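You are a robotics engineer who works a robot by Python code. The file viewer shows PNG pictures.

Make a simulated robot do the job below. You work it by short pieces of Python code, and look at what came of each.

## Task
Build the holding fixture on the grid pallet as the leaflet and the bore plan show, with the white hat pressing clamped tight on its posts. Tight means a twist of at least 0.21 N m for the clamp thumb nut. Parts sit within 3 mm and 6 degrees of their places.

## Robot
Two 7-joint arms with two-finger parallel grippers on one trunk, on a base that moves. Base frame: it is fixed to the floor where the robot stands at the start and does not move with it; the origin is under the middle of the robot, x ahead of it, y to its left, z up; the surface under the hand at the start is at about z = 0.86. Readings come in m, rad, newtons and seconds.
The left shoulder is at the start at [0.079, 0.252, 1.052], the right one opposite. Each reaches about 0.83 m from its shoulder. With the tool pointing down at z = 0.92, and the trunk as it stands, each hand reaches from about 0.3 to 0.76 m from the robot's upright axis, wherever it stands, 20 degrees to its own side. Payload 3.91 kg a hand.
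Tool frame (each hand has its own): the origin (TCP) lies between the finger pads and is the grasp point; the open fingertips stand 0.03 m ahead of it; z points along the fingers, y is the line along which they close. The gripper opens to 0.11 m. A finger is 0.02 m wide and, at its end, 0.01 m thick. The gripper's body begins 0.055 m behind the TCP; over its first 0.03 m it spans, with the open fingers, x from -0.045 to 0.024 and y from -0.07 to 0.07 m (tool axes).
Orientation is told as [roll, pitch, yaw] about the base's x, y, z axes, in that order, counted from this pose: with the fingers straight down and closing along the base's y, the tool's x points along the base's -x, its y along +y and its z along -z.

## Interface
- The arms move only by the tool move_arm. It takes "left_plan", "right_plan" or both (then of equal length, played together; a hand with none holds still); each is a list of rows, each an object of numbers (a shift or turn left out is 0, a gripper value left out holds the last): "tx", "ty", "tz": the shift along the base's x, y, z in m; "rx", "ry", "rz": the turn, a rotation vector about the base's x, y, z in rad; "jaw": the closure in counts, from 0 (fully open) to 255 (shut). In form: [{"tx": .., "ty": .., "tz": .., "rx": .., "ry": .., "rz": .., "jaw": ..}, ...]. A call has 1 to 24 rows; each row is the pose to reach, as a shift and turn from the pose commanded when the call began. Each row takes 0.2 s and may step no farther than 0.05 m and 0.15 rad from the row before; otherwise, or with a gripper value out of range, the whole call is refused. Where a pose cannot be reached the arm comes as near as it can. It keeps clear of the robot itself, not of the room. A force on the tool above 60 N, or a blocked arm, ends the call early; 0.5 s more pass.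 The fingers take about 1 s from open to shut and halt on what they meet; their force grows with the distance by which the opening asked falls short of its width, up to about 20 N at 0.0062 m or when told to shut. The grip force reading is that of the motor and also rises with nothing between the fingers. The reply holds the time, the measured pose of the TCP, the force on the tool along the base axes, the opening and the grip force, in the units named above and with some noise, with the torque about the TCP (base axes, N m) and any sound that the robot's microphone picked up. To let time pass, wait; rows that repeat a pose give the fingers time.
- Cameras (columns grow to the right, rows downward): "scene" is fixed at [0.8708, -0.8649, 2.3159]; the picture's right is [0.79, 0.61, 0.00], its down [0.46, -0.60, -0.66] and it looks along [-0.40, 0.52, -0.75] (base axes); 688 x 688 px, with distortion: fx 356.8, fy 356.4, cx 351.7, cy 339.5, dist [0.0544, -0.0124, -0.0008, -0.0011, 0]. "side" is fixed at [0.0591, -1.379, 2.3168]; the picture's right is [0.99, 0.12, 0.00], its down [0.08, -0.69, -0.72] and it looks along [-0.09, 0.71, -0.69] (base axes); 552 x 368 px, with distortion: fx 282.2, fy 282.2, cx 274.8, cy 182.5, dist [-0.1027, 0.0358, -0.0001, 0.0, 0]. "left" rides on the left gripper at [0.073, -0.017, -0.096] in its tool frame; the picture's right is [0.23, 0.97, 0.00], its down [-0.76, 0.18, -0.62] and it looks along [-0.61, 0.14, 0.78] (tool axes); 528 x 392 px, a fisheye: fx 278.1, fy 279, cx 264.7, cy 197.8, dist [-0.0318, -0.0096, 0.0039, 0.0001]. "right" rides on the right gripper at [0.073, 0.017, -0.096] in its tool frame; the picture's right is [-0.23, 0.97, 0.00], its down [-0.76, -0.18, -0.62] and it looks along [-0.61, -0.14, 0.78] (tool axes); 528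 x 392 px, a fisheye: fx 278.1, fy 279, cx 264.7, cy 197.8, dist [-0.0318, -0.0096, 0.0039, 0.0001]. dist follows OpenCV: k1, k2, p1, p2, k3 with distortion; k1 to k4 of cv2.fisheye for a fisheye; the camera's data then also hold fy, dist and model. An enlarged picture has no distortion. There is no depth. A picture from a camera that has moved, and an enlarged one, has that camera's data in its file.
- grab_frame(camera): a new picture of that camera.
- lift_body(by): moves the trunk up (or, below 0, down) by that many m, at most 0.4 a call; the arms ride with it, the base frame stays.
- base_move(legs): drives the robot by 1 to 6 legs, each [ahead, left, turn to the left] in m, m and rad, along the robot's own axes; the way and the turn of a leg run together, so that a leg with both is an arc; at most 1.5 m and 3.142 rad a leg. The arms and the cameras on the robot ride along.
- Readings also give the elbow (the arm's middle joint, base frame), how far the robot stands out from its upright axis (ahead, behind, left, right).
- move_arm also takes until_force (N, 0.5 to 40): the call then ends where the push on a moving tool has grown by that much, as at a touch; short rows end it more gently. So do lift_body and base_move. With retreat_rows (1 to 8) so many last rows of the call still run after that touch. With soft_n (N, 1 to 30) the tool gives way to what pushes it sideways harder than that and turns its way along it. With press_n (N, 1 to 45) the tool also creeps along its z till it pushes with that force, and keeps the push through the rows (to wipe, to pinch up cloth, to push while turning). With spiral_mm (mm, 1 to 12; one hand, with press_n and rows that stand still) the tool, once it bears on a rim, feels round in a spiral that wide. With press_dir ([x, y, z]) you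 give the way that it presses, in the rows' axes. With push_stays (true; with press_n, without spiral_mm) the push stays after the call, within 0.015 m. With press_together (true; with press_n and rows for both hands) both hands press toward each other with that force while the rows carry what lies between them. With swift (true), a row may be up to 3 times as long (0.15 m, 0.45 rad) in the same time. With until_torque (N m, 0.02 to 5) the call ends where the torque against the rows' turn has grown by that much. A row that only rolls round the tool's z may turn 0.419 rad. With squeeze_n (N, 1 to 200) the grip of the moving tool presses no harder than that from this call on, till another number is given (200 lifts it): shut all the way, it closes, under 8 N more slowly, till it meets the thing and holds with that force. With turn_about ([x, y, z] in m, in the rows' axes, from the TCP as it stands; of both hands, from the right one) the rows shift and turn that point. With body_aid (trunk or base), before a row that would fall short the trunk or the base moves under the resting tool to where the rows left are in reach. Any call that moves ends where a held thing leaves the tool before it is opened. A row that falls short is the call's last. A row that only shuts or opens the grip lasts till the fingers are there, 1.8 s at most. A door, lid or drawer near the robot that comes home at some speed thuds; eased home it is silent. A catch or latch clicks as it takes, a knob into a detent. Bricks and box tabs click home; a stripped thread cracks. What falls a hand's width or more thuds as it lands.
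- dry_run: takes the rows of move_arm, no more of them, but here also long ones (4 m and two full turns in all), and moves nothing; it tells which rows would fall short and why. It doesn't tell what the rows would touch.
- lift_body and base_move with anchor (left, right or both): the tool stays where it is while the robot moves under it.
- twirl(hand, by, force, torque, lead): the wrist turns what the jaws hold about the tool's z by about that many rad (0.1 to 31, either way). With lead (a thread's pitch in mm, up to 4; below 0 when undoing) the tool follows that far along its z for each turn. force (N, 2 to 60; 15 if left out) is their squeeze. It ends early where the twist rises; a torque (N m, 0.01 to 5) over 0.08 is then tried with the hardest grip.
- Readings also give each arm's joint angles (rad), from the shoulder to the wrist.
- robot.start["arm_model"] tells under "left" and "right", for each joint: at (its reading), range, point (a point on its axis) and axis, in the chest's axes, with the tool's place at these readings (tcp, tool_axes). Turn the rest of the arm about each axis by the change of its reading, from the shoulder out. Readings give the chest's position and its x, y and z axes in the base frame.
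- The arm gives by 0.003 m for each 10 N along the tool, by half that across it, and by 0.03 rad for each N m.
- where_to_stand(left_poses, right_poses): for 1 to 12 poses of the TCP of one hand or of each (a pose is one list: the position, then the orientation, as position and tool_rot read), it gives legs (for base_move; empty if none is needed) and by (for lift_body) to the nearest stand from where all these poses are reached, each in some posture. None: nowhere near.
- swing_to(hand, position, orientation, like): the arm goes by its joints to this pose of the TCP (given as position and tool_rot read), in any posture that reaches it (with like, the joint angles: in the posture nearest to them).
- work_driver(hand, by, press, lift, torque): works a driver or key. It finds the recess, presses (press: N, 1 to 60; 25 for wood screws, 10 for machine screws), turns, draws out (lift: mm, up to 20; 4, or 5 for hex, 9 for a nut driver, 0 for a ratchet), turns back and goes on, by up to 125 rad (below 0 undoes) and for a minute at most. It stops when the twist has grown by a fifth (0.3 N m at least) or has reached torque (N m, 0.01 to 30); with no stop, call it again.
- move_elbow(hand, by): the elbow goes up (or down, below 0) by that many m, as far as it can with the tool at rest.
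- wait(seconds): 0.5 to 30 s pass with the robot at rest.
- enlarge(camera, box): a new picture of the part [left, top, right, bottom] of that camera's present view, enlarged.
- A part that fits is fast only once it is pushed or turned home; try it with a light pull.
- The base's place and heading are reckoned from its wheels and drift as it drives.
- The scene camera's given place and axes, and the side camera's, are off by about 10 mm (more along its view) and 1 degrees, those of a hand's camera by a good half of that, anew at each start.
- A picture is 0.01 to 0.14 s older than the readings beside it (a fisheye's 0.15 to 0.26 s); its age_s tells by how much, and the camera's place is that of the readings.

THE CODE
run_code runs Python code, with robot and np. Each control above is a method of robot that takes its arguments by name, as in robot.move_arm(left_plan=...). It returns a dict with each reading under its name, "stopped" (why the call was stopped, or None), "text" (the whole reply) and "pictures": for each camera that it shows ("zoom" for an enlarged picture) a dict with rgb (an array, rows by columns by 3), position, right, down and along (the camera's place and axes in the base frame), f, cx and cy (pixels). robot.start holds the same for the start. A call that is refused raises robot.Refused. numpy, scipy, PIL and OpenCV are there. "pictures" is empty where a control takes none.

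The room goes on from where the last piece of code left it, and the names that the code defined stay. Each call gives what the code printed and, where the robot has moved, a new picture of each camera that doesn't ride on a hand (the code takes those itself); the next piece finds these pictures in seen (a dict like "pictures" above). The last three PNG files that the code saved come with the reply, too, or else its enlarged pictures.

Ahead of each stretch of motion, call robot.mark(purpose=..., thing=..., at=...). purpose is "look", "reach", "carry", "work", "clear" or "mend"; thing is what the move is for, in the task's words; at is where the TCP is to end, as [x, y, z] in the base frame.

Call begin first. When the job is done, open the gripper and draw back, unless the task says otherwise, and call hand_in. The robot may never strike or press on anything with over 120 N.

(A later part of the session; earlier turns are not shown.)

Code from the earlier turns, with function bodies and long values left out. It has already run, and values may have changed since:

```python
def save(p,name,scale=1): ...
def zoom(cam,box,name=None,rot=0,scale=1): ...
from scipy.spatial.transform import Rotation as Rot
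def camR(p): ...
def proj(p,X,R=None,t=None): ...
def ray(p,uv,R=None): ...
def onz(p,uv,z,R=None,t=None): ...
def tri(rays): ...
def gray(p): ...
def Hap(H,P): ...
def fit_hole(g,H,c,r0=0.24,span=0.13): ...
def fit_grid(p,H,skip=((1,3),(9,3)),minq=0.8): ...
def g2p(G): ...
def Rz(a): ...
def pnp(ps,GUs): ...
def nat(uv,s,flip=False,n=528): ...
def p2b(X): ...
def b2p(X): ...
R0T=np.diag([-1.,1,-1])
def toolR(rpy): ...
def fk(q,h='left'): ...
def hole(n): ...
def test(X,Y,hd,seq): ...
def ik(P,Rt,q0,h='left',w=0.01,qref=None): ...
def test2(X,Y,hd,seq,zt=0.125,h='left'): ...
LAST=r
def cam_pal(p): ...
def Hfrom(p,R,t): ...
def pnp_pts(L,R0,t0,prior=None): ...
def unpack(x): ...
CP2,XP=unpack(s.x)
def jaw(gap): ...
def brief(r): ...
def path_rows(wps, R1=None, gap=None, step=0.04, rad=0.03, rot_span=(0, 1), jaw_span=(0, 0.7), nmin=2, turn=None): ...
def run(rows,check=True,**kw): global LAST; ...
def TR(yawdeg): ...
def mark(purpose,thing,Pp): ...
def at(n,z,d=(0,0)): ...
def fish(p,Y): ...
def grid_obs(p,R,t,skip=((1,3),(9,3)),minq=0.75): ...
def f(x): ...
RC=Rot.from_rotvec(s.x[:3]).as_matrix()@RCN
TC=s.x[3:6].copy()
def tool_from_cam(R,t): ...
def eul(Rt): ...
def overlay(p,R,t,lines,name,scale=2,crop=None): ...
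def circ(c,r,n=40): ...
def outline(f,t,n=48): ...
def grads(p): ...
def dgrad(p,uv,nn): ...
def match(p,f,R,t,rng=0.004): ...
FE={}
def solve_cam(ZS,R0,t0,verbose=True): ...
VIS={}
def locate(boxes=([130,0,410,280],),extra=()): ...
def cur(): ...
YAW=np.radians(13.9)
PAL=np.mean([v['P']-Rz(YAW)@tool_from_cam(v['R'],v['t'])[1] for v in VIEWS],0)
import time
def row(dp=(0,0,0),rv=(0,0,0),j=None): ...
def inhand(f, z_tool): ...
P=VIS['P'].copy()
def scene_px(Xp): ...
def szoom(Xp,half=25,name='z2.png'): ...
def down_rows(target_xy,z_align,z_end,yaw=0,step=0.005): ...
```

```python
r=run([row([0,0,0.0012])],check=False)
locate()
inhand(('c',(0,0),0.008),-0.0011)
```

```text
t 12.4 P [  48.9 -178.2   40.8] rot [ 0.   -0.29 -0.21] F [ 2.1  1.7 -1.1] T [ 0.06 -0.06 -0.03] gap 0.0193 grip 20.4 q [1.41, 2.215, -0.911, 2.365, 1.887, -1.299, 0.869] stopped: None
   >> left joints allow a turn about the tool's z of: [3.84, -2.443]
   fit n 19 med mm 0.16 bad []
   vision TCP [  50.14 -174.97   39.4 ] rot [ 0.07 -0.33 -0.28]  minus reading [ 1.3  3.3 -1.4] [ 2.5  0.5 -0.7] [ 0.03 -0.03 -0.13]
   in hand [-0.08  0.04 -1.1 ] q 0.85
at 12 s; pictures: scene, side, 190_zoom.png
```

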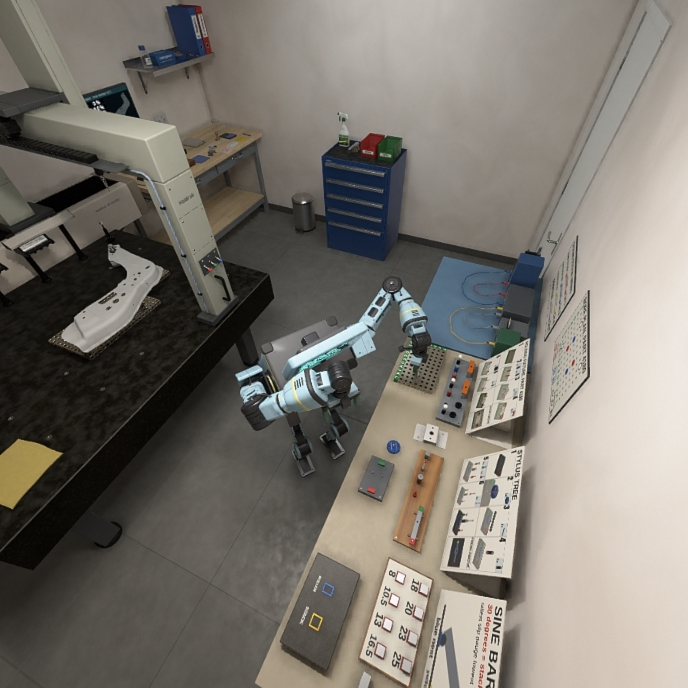

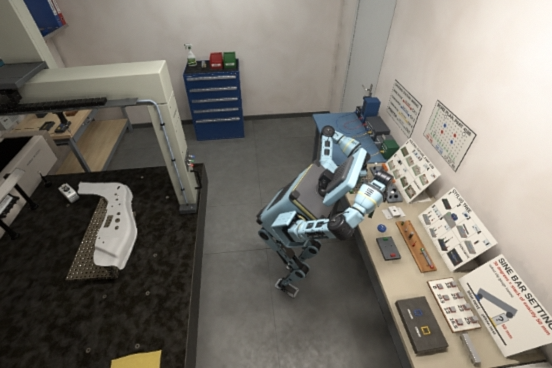

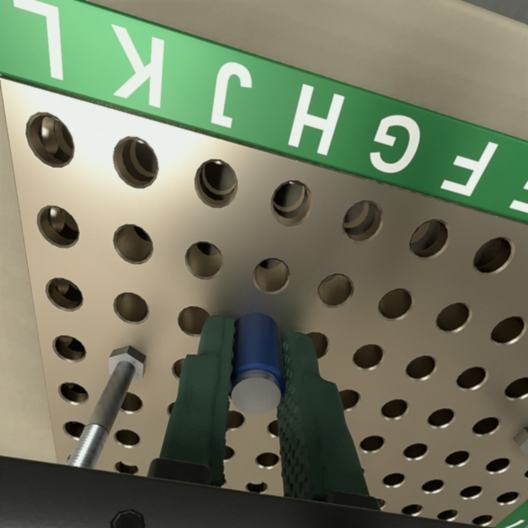

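```python
r=run([row([0,0,0.001]),row([0,0,0.002]),row([0,0,0.0025])],check=False,until_force=3)
time.sleep(0.4)
locate();save(VIS['Z'][0],'z1.png',1)
inhand(('c',(0,0),0.008),-0.0011)
```

```text
t 13.3 P [  49.1 -176.9   43.3] rot [-0.06 -0.23 -0.21] F [ 0.8  0.6 -0.3] T [ 0.01  0.01 -0.03] gap 0.0193 grip 20.7 q [1.41, 2.215, -0.904, 2.36, 1.895, -1.306, 0.864] stopped: None
   >> left joints allow a turn about the tool's z of: [3.84, -2.443]
   fit n 27 med mm 0.11 bad []
   vision TCP [  49.98 -174.81   41.96] rot [-0.05 -0.29 -0.29]  minus reading [ 0.9  2.1 -1.4] [ 1.2  2.  -0.9] [ 0.02 -0.05 -0.08]
   in hand [-0.1  -0.04 -1.1 ] q 0.92
at 13 s; pictures: scene, side, z1.png
```

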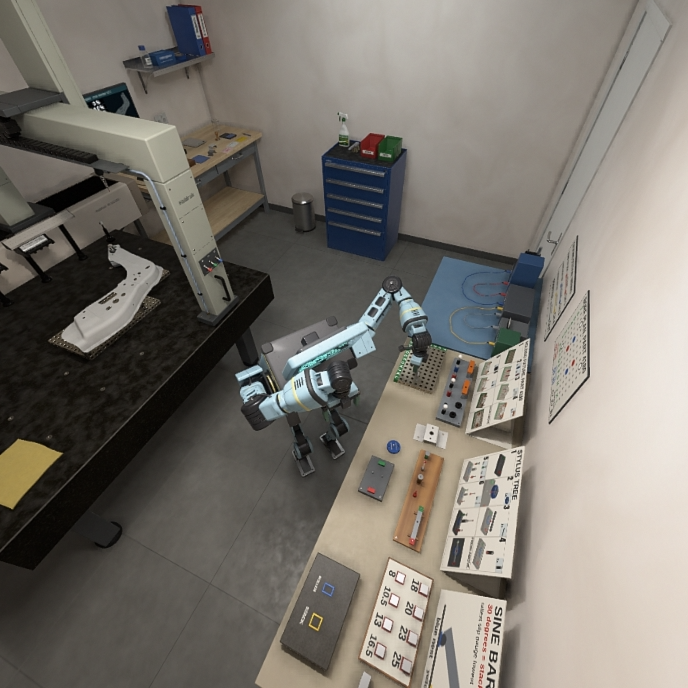

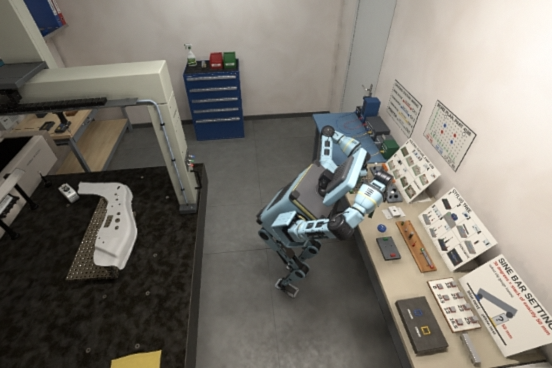

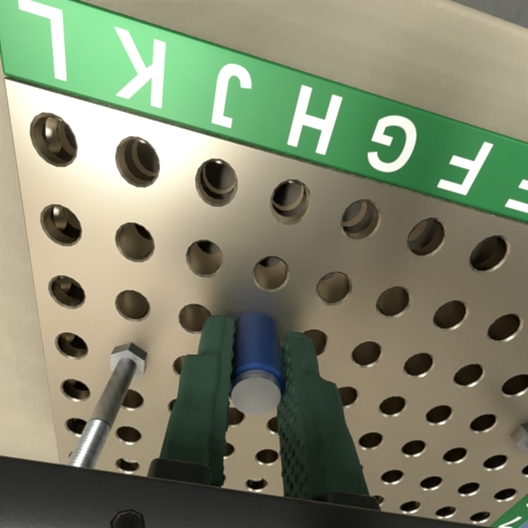

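```python
mark('work','blue post',at('H3',0.039))
r=run([row([0,0,0.008]),row([0,0,0.016])],check=False)
time.sleep(0.3)
locate();ZC=zoom('left',[215,110,315,210],'z3.png',0,2);SZ=szoom(at('H3',0.02))
r=run(down_rows(hole('H3'),0.055,0.040),check=False)
r=run([row(),row(),row()],check=False,press_n=26)
time.sleep(0.3)
locate();save(VIS['Z'][0],'z1.png',1)
inhand(('c',(0,0),0.008),-0.0011)
```

```text
t 14.2 P [  49.4 -178.8   60. ] rot [-0.   -0.23 -0.21] F [ 0.5  0.4 -1.4] T [0.   0.   0.01] gap 0.0193 grip 20.7 q [1.415, 2.227, -0.855, 2.347, 1.939, -1.346, 0.853] stopped: None
   >> left joints allow a turn about the tool's z of: [3.84, -2.443]
   fit n 37 med mm 0.12 bad []
   vision TCP [  50.12 -175.76   57.9 ] rot [-0.04 -0.28 -0.25]  minus reading [ 0.7  3.  -2.1] [ 1.1  2.1 -1.1] [-0.05 -0.07 -0.07]
t 15.2 P [  48.8 -176.6   39.8] rot [ 0.   -0.17  0.25] F [ 0.7  0.2 -0.2] T [ 0.01 -0.01 -0.01] gap 0.0193 grip 19.5 q [1.401, 2.217, -0.909, 2.361, 1.892, -1.295, 0.871] stopped: None
   >> left joints allow a turn about the tool's z of: [3.84, -2.443]
t 16.3 P [  48.3 -177.8   36.6] rot [-0.06 -0.4   0.31] F [-0.  -1.3 19.7] T [-0.06  0.01 -0.02] gap 0.0196 grip 19.9 q [1.396, 2.215, -0.92, 2.363, 1.878, -1.281, 0.874] stopped: None
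   >> left joints allow a turn about the tool's z of: [3.84, -2.443]
   fit n 21 med mm 0.16 bad []
   vision TCP [  50.04 -174.66   37.57] rot [ 0.07 -0.49  0.29]  minus reading [1.7 3.1 0.9] [0.6 1.8 0.4] [ 0.05 -0.06 -0.04]
   in hand [-1.54  0.37 -1.1 ] q 0.85
at 16 s; pictures: scene, side, z3.png, z2.png, z1.png
```

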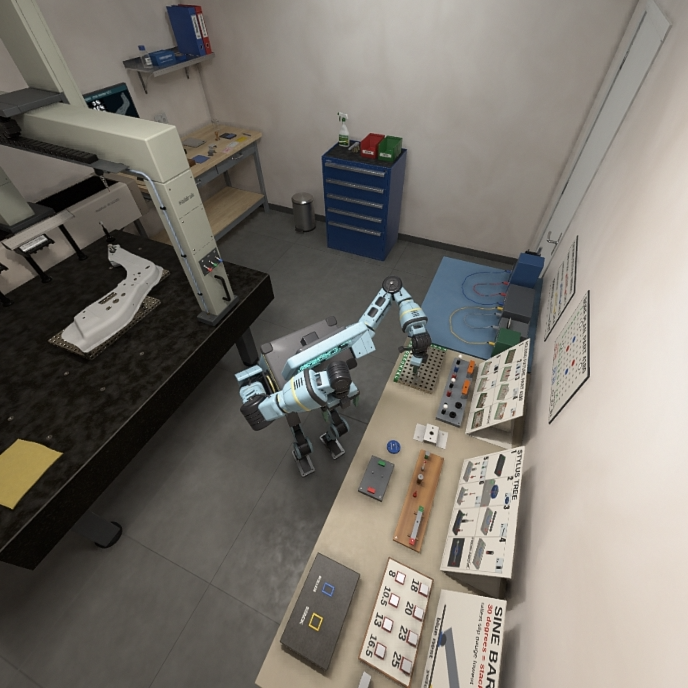

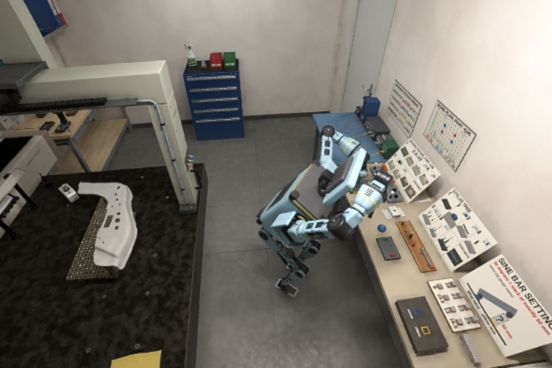

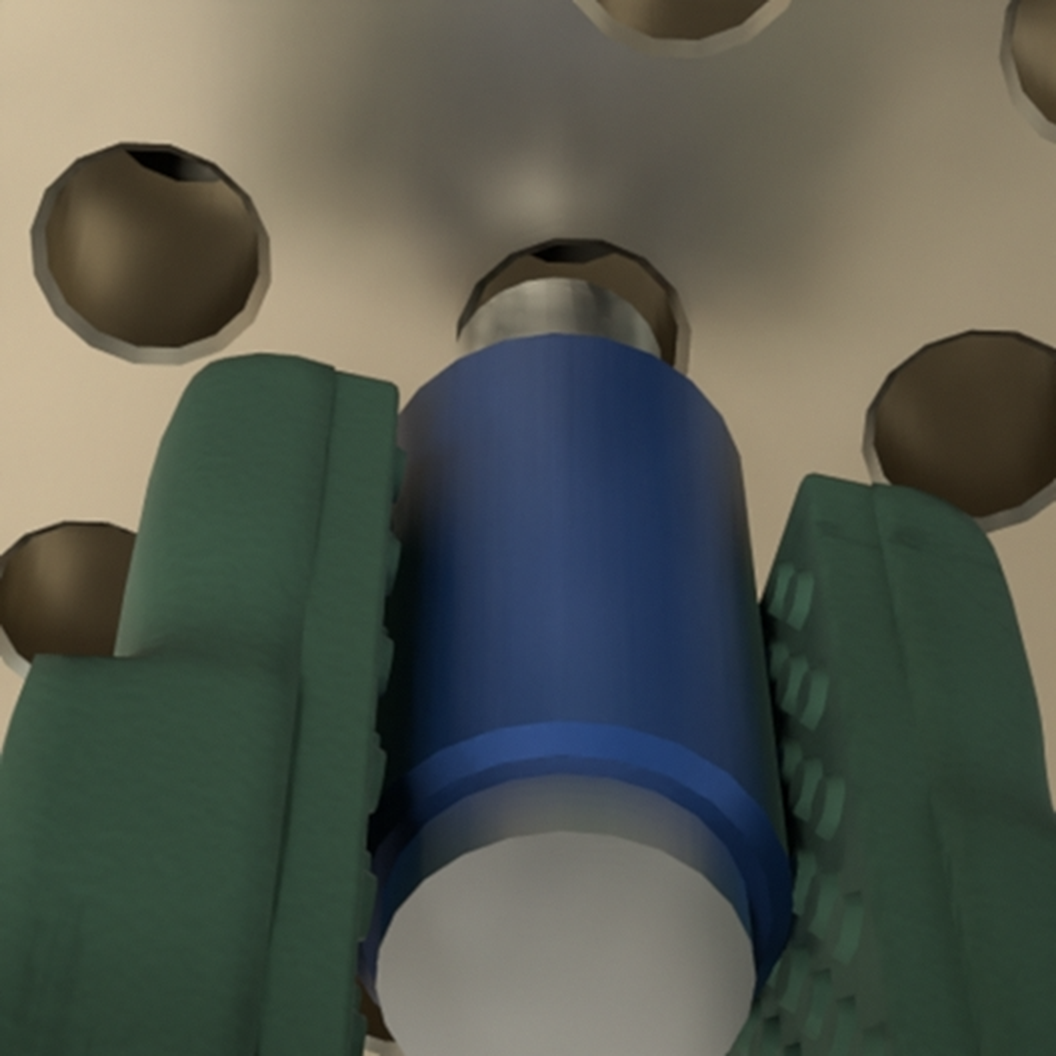

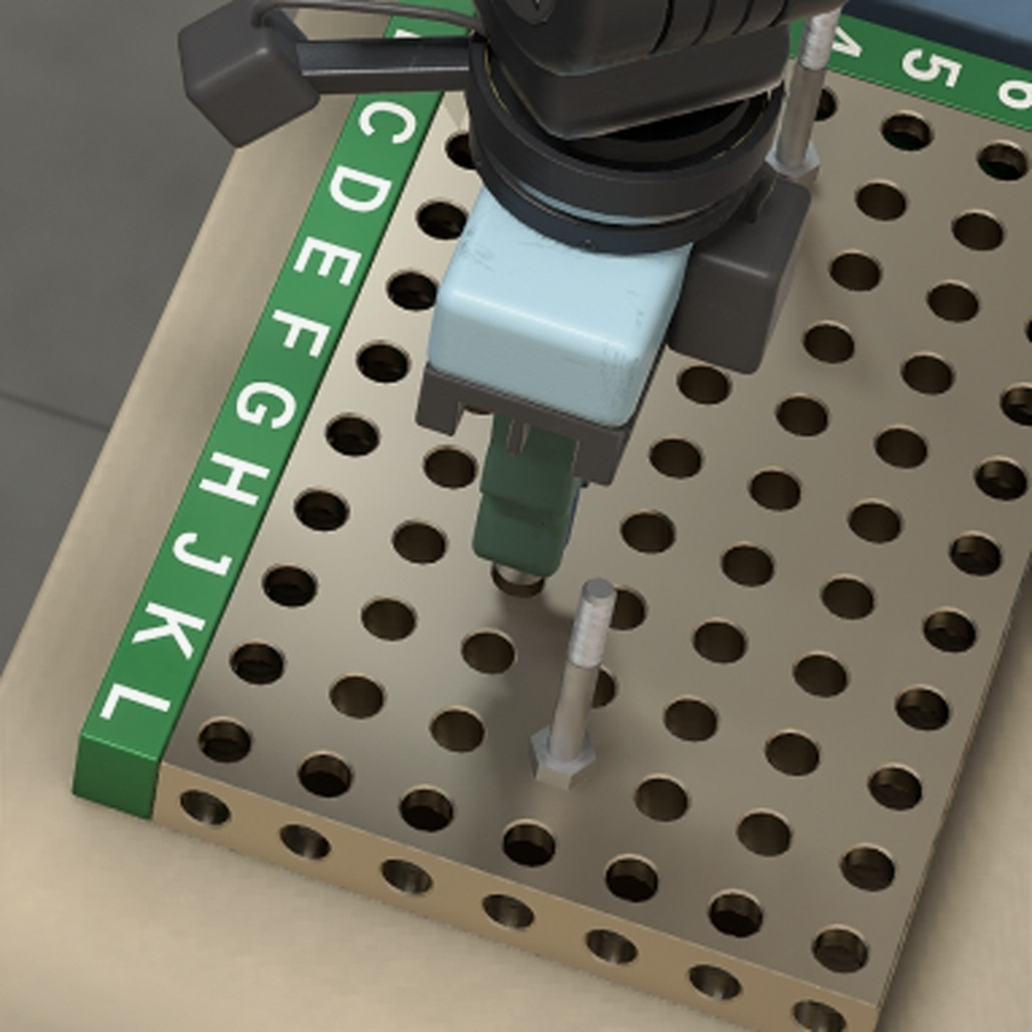

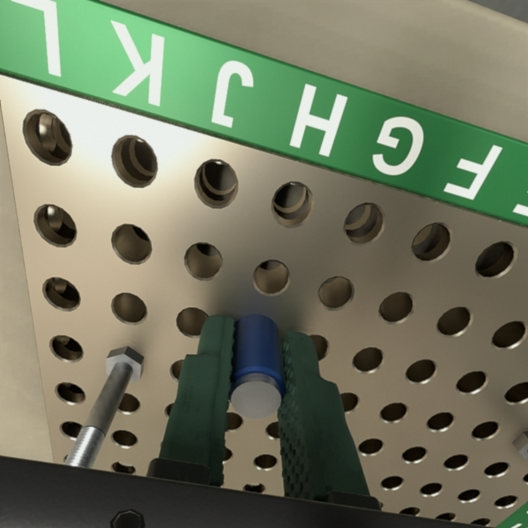

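```python
r=run([row([0,0,0.001]),row([0,0,0.002])],check=False,until_force=3)
time.sleep(0.4)
locate();save(VIS['Z'][0],'z1.png',1)
inhand(('c',(0,0),0.008),-0.0029)
```

```text
t 16.9 P [  48.3 -177.8   36.5] rot [ 0.06 -0.46  0.37] F [ 1.4 -0.  14.5] T [ 0.   -0.04 -0.02] gap 0.0192 grip 20.0 q [1.398, 2.217, -0.92, 2.365, 1.878, -1.279, 0.876] stopped: None
   >> left joints allow a turn about the tool's z of: [3.84, -2.443]
   fit n 23 med mm 0.15 bad []
   vision TCP [  50.   -174.6    36.73] rot [ 0.11 -0.46  0.31]  minus reading [1.7 3.2 0.2] [ 0.5  1.9 -0.4] [ 0.03  0.01 -0.06]
   in hand [-0.84  0.18 -2.9 ] q 0.85
at 17 s; pictures: scene, side, z1.png
```

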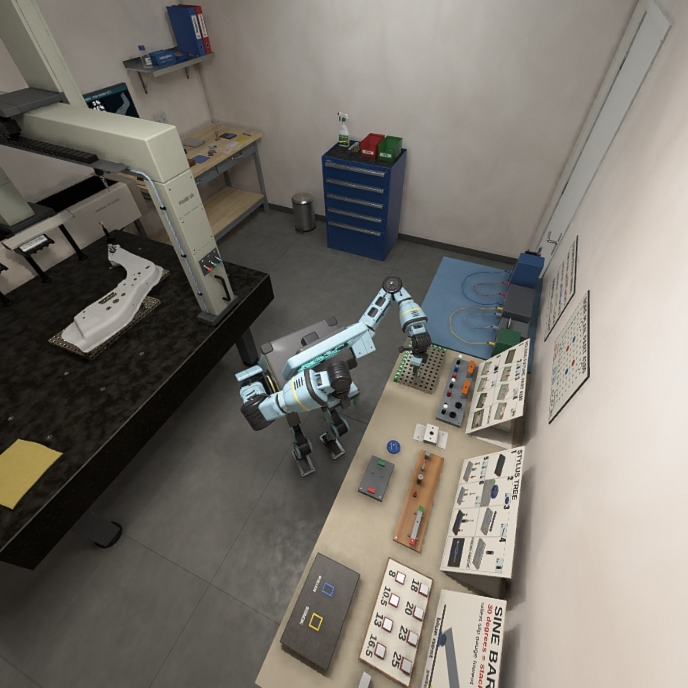

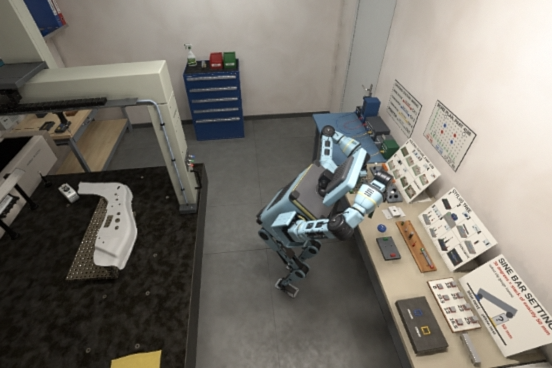

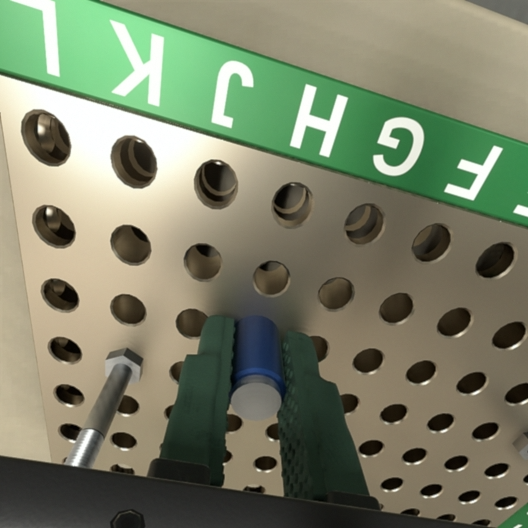

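```python
r=run([row([0,0,0.004]),row([0,0,0.005]),row([0,0,0.0058])],check=False,until_force=17)
time.sleep(0.4)
locate();save(VIS['Z'][0],'z1.png',1)
inhand(('c',(0,0),0.008),-0.0038)
```

```text
t 17.7 P [  48.4 -177.8   36.6] rot [ 0.17 -0.29  0.25] F [ 2.5 -0.7  0.7] T [ 0.01 -0.15  0.02] gap 0.0192 grip 20.3 q [1.396, 2.217, -0.916, 2.365, 1.883, -1.283, 0.876] stopped: None
   >> left joints allow a turn about the tool's z of: [3.84, -2.443]
   fit n 22 med mm 0.17 bad []
   vision TCP [  50.1  -174.65   36.78] rot [ 0.14 -0.31  0.3 ]  minus reading [1.7 3.2 0.1] [1.5 2.3 1. ] [ 0.03 -0.02 -0.  ]
   in hand [-0.11 -0.   -3.8 ] q 0.83
at 18 s; pictures: scene, side, z1.png
```

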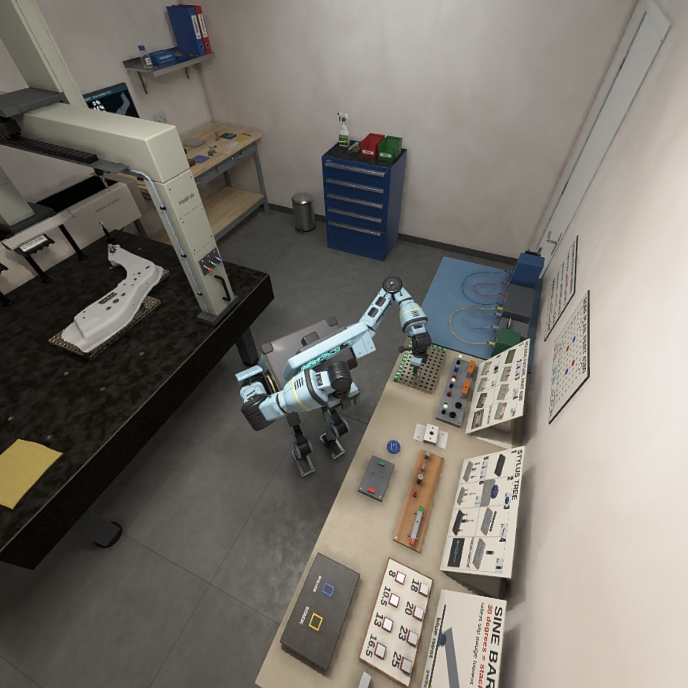

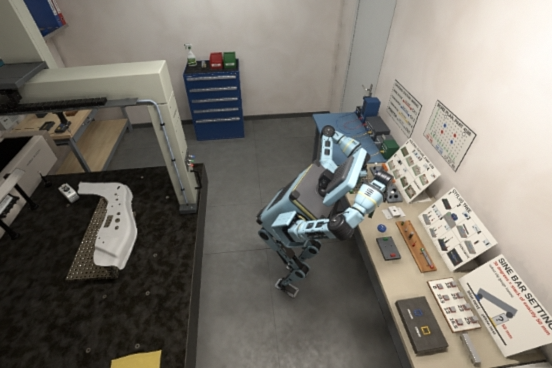

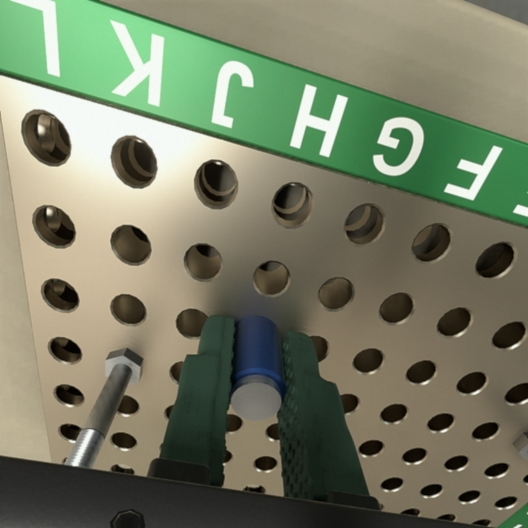

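```python
r=run([row([0,0,0.001]),row([0,0,0.0017])],check=False)
time.sleep(0.4)
locate();save(VIS['Z'][0],'z1.png',1)
inhand(('c',(0,0),0.008),-0.0038)
```

```text
t 18.3 P [  49.2 -177.9   38.5] rot [ 0.23 -0.29  0.25] F [ 3.2 -0.7 -1.6] T [-0.03 -0.12  0.  ] gap 0.0192 grip 20.5 q [1.395, 2.217, -0.908, 2.365, 1.887, -1.29, 0.878] stopped: None
   >> left joints allow a turn about the tool's z of: [3.84, -2.443]
   fit n 24 med mm 0.21 bad []
   vision TCP [  50.1  -174.72   37.  ] rot [ 0.21 -0.3   0.26]  minus reading [ 0.9  3.2 -1.5] [ 0.4  1.6 -0.6] [-0.03 -0.04 -0.03]
   in hand [-0.1  -0.03 -3.8 ] q 0.88
at 18 s; pictures: scene, side, z1.png
```

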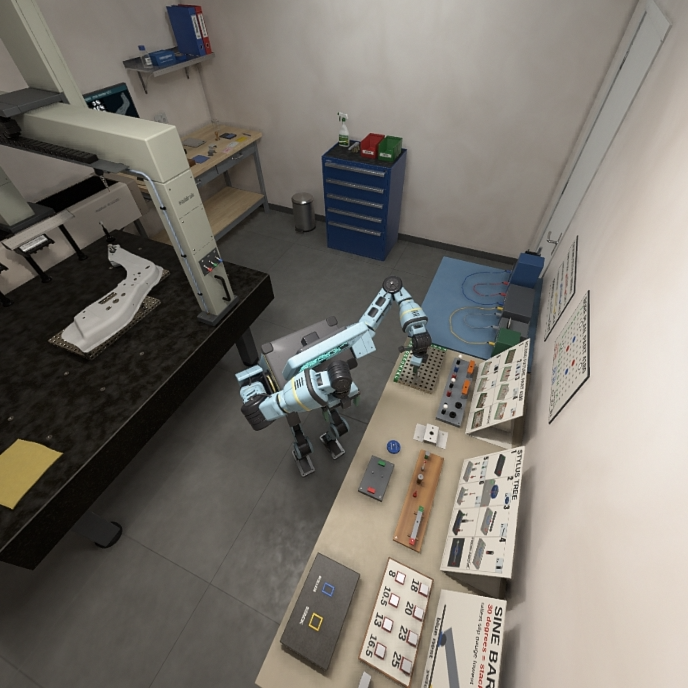

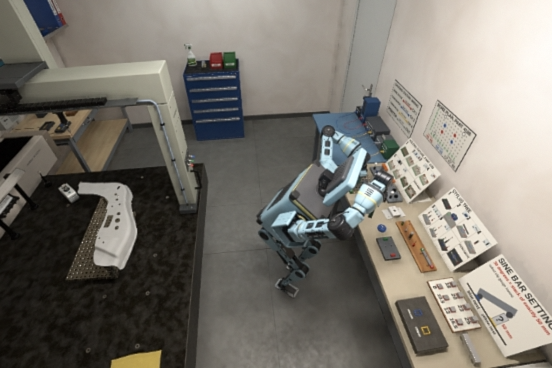

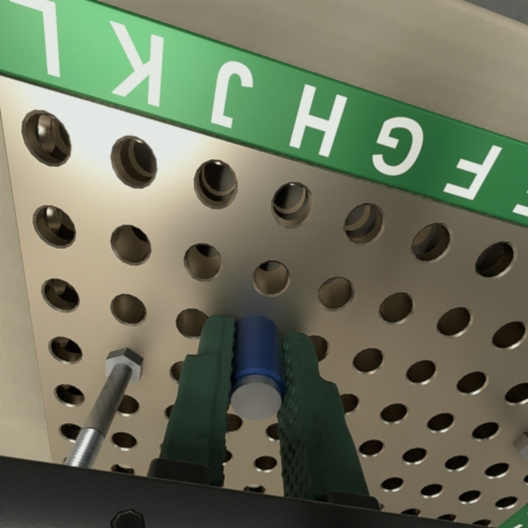

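```python
locate();print(VIS['Z'][0]['age_s'])
inhand(('c',(0,0),0.008),-0.0038)
a=zoom('scene',[508,360,532,384],'z1.png',90,1.5)
```

```text
fit n 23 med mm 0.18 bad [('K5', 0.8)]
   vision TCP [  50.09 -174.74   36.96] rot [ 0.24 -0.29  0.24]  minus reading [ 0.8  3.2 -1.6] [ 0.4  1.6 -0.7] [-0.   -0.03 -0.05]
0.231
   in hand [-0.1  -0.03 -3.8 ] q 0.85
at 18 s; pictures: z1.png
```

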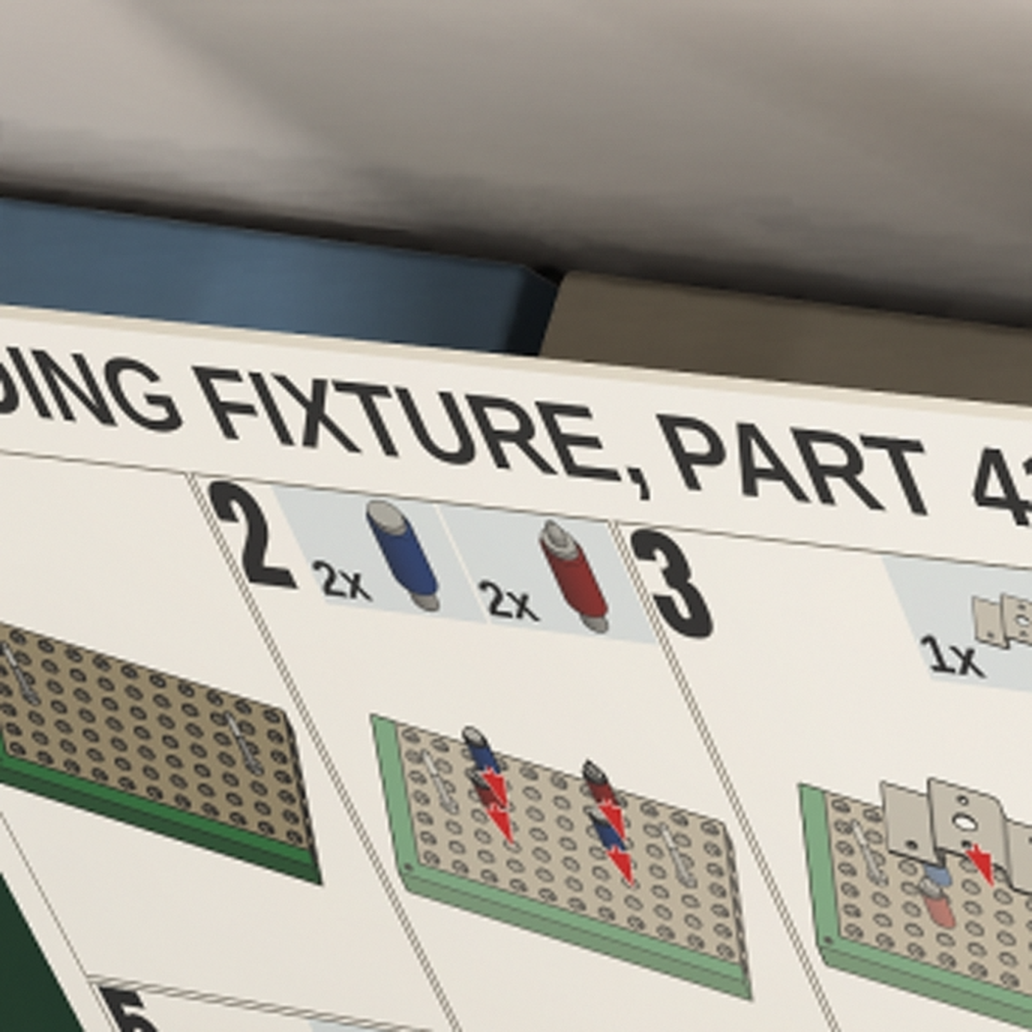

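```python
def wait(s=0.5):
    global LAST
    LAST=robot.wait(seconds=s);brief(LAST)
wait();locate()
inhand(('c',(0,0),0.008),-0.0038);save(VIS['Z'][0],'z1.png',1)
```

```text
t 18.8 P [  49.2 -177.9   38.6] rot [ 0.23 -0.17  0.25] F [ 2.9  0.3 -1.2] T [ 0.02 -0.13 -0.03] gap 0.0192 grip 20.0 q [1.395, 2.217, -0.908, 2.365, 1.887, -1.29, 0.878] stopped: None
   fit n 22 med mm 0.19 bad []
   vision TCP [  50.14 -174.95   38.52] rot [ 0.28 -0.22  0.26]  minus reading [ 0.9  3.  -0.1] [0.4 1.4 0.9] [ 0.03 -0.02 -0.03]
   in hand [-0.17 -0.05 -3.8 ] q 0.94
at 19 s; pictures: scene, side, z1.png
```

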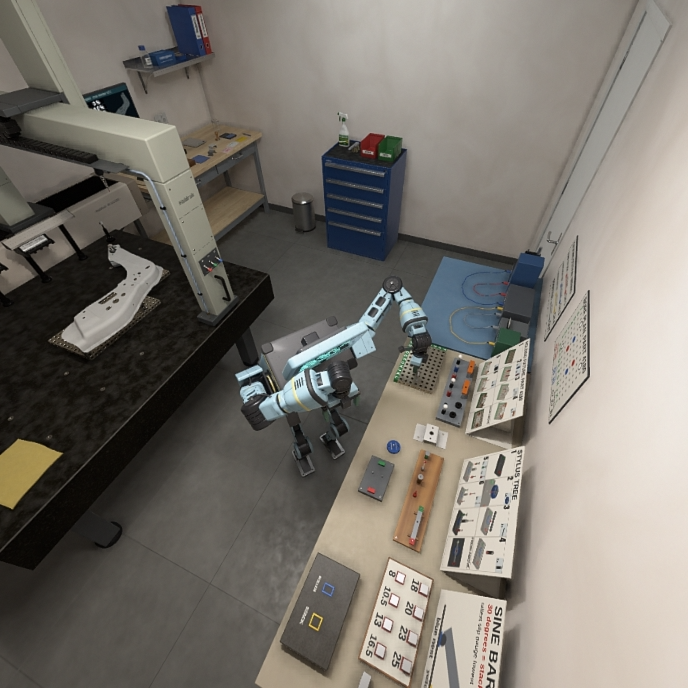

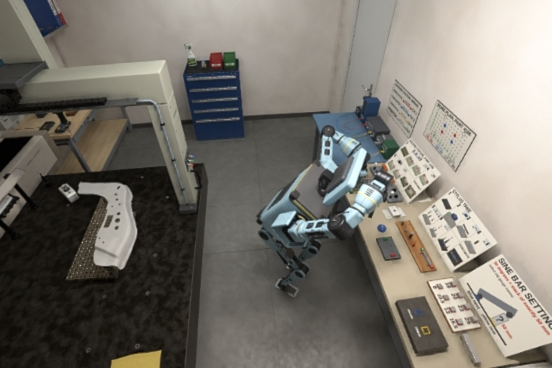

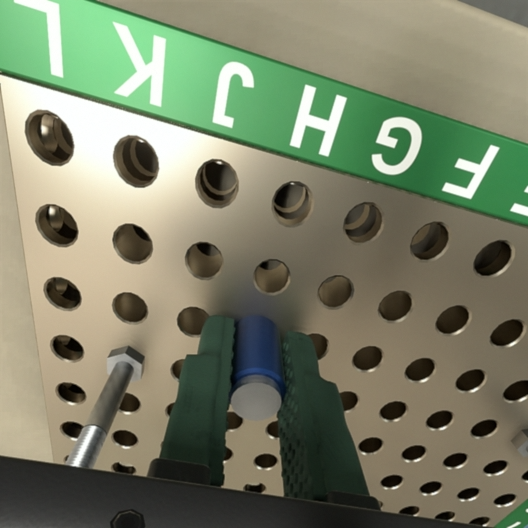

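```python
def ease(rows,tail=0.0004):
    a=np.array([rows[-2][k] for k in ('tx','ty','tz')]);b=np.array([rows[-1][k] for k in ('tx','ty','tz')]);d=b-a;n=np.linalg.norm(d)
    if n<2*tail or len(rows)>=24: return rows
    q=dict(rows[-1]);q.update(zip(('tx','ty','tz'),map(float,b-d/n*tail)));return rows[:-1]+[q,rows[-1]]
def Rgoal(yaw,tol=0.45):
    e=Rot.from_matrix(TR(yaw)@cur()[1].T).as_rotvec()
    return None if np.abs(np.degrees(e)).max()<tol else TR(yaw)
def here(): return b2p(cur()[0])
def down_rows(target_xy,z_align,z_end,yaw=0,step=0.005,tol=0.45):
    P=here();R1=Rgoal(yaw,tol);rv=np.zeros(3) if R1 is None else Rz(-YAW)@Rot.from_matrix(R1@cur()[1].T).as_rotvec()*0.6
    d=np.array([target_xy[0]-P[0],target_xy[1]-P[1]])
    n=int(np.ceil((P[2]-z_end)/step));rows=[]
    for z in np.linspace(P[2],z_end,n+1)[1:]:
        a=min(1,(P[2]-z)/max(1e-4,P[2]-z_align));rows.append(row([*(d*a),z-P[2]],rv*a))
    return rows
PAL=PAL-Rz(YAW)@np.array([0.0012,0.002,0.0])
r=run([row([0,0,-0.003]),row([0,0,-0.007])],check=False,until_force=8)
mark('clear','blue post',at('H3',0.125))
r=run([row(j=jaw(0.038))],check=False)
FE.pop('H3');FE['pH3']=('c',at('H3',0.040),0.008)
locate()
mark('reach','red post',at('red2',0.035))
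P=here()
r=run(ease(path_rows([p2b([P[0],P[1],0.13]),p2b(at('red2',0.13)),p2b(at('red2',0.088))],Rgoal(0),rad=0.03)))
locate();save(VIS['Z'][0],'z1.png',2)
SZ=szoom(at('H3',0.02),15)
o=match(SZ,FE['pH3'],*CP2['S']);print(onz(SZ,o[0],0.04,*CP2['S'])*1000,o[1])
```

```text
t 19.9 P [  50.  -175.4   36.5] rot [0.17 0.06 0.31] F [1.2 0.5 0.6] T [-0.01 -0.04  0.01] gap 0.0192 grip 20.1 q [1.389, 2.213, -0.913, 2.361, 1.885, -1.286, 0.876] stopped: stopped in row 2 (left hand): the force on the tool changed by as much as was asked; the commanded pose now lies on the row's line, as far along as the tool got
   >> left joints allow a turn about the tool's z of: [3.84, -2.443]
   >> stopped in row 2 (left hand): the force on the tool changed by as much as was asked; the commanded pose now lies on the row's line, as far along as the tool got
t 20.6 P [  50.7 -175.2   36.9] rot [0.17 0.06 0.31] F [0.8 0.3 1.2] T [ 0.    0.   -0.02] gap 0.0379 grip 0.0 q [1.393, 2.217, -0.916, 2.361, 1.885, -1.285, 0.873] stopped: None
   >> left joints allow a turn about the tool's z of: [3.84, -2.443]
   fit n 24 med mm 0.14 bad [('F6', 0.8)]
   vision TCP [  49.86 -173.95   36.68] rot [ 0.27 -0.04  0.28]  minus reading [-0.9  1.2 -0.3] [-0.3 -0.   0.1] [ 0.04 -0.04 -0.02]
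t 23.0 P [ 234.7 -248.    88.6] rot [0.17 0.17 0.31] F [0.8 0.3 0.1] T [-0.02 -0.    0.01] gap 0.0379 grip 0.1 q [0.347, 2.005, 0.157, 1.651, 1.986, -1.456, 0.768] stopped: None
   >> left joints allow a turn about the tool's z of: [3.84, -2.618]
   fit n 10 med mm 0.16 bad []
   vision TCP [ 235.27 -247.14   89.58] rot [0.16 0.03 0.38]  minus reading [0.5 0.9 0.9] [-0.4 -1.4  1.1] [ 0.01 -0.03  0.03]
[  50.0081 -174.2195   40.    ] 1.0
at 23 s; pictures: scene, side, z1.png, z2.png
```

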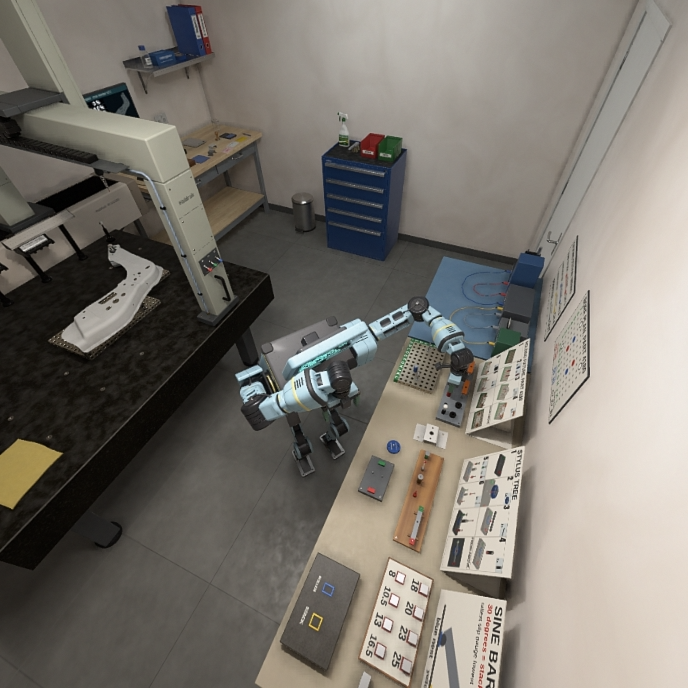

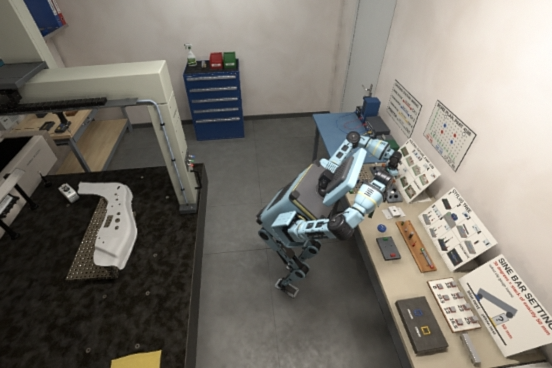

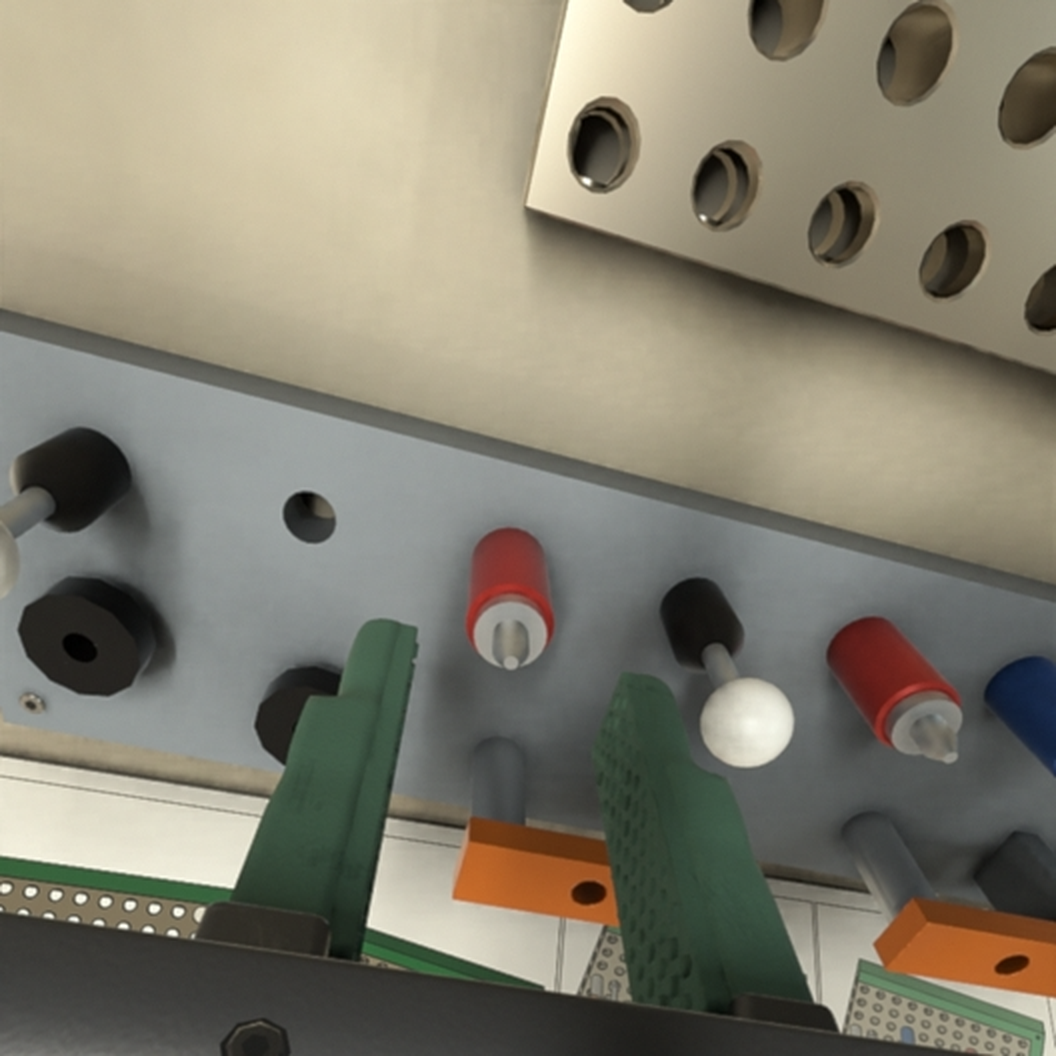

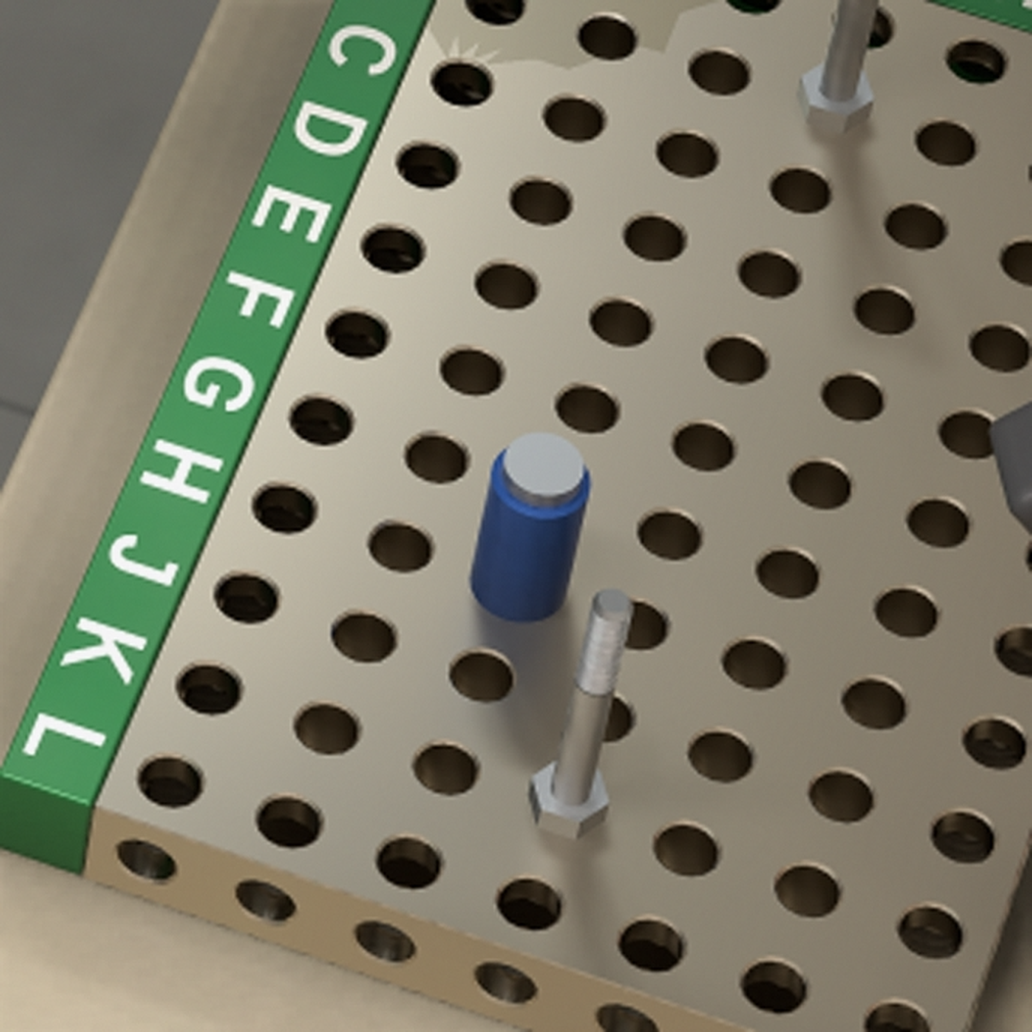

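```python
def pick(n,zg,yaw=0,step=0.025,**kw):
    rows=path_rows([p2b(at(n,zg))],Rgoal(yaw),step=step)
    run(rows)
    run([row(j=255)],check=False,**kw)
    FE.pop(n,None);locate()
def carry(n,thing,zt,zh,zend,yaw=0,d=(0,0),rad=0.04,**kw):
    mark('carry',thing,at(n,zend,d));P=here()
    run(ease(path_rows([p2b([P[0],P[1],zt]),p2b(at(n,zt,d)),p2b(at(n,zh,d))],Rgoal(yaw),rad=rad,**kw)))
    locate();save(VIS['Z'][0],'z1.png',2)
pick('red2',0.035);zc=VIS['P'][2]-0.036;inhand(('c',(0,0),0.008),zc)
assert 0.017<LAST['left_finger_gap']<0.022
carry('H5','red post',0.105,0.066,0.039)
X=inhand(('c',(0,0),0.008),zc)
```

```text
t 24.3 P [ 235.1 -247.4   34.8] rot [0.29 0.06 0.31] F [-0.5 -0.4  0.9] T [-0.02  0.   -0.04] gap 0.0379 grip 0.1 q [0.278, 1.953, 0.127, 1.698, 1.916, -1.351, 0.798] stopped: None
   >> left joints allow a turn about the tool's z of: [3.84, -2.618]
t 24.8 P [ 235.  -247.3   34.8] rot [0.29 0.06 0.31] F [ 0.  -0.2  0.2] T [ 0.02 -0.01 -0.02] gap 0.0194 grip 20.1 q [0.278, 1.953, 0.127, 1.698, 1.916, -1.351, 0.798] stopped: None
   >> left joints allow a turn about the tool's z of: [3.84, -2.618]
   fit n 5 med mm 0.18 bad []
   vision TCP [ 234.92 -246.85   33.73] rot [0.27 0.04 0.36]  minus reading [-0.1  0.5 -1.1] [-0.2 -0.1  1. ] [ 0.   -0.01 -0.  ]
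   in hand [-0.61  0.03 -2.27] q 0.92
t 26.9 P [  99.5 -175.2   64.9] rot [0.23 0.06 0.48] F [-0.3 -0.8 -1.4] T [0.   0.01 0.02] gap 0.0194 grip 20.0 q [1.211, 2.176, -0.719, 2.171, 1.977, -1.323, 0.789] stopped: None
   >> left joints allow a turn about the tool's z of: [3.84, -2.443]
   fit n 41 med mm 0.13 bad []
   vision TCP [  99.83 -174.68   67.03] rot [0.17 0.04 0.32]  minus reading [0.4 0.5 2.1] [ 0.6 -0.4  0.8] [-0.04 -0.01 -0.11]
   in hand [-0.58 -0.06 -2.27] q 0.73
at 27 s; pictures: scene, side, z1.png
```

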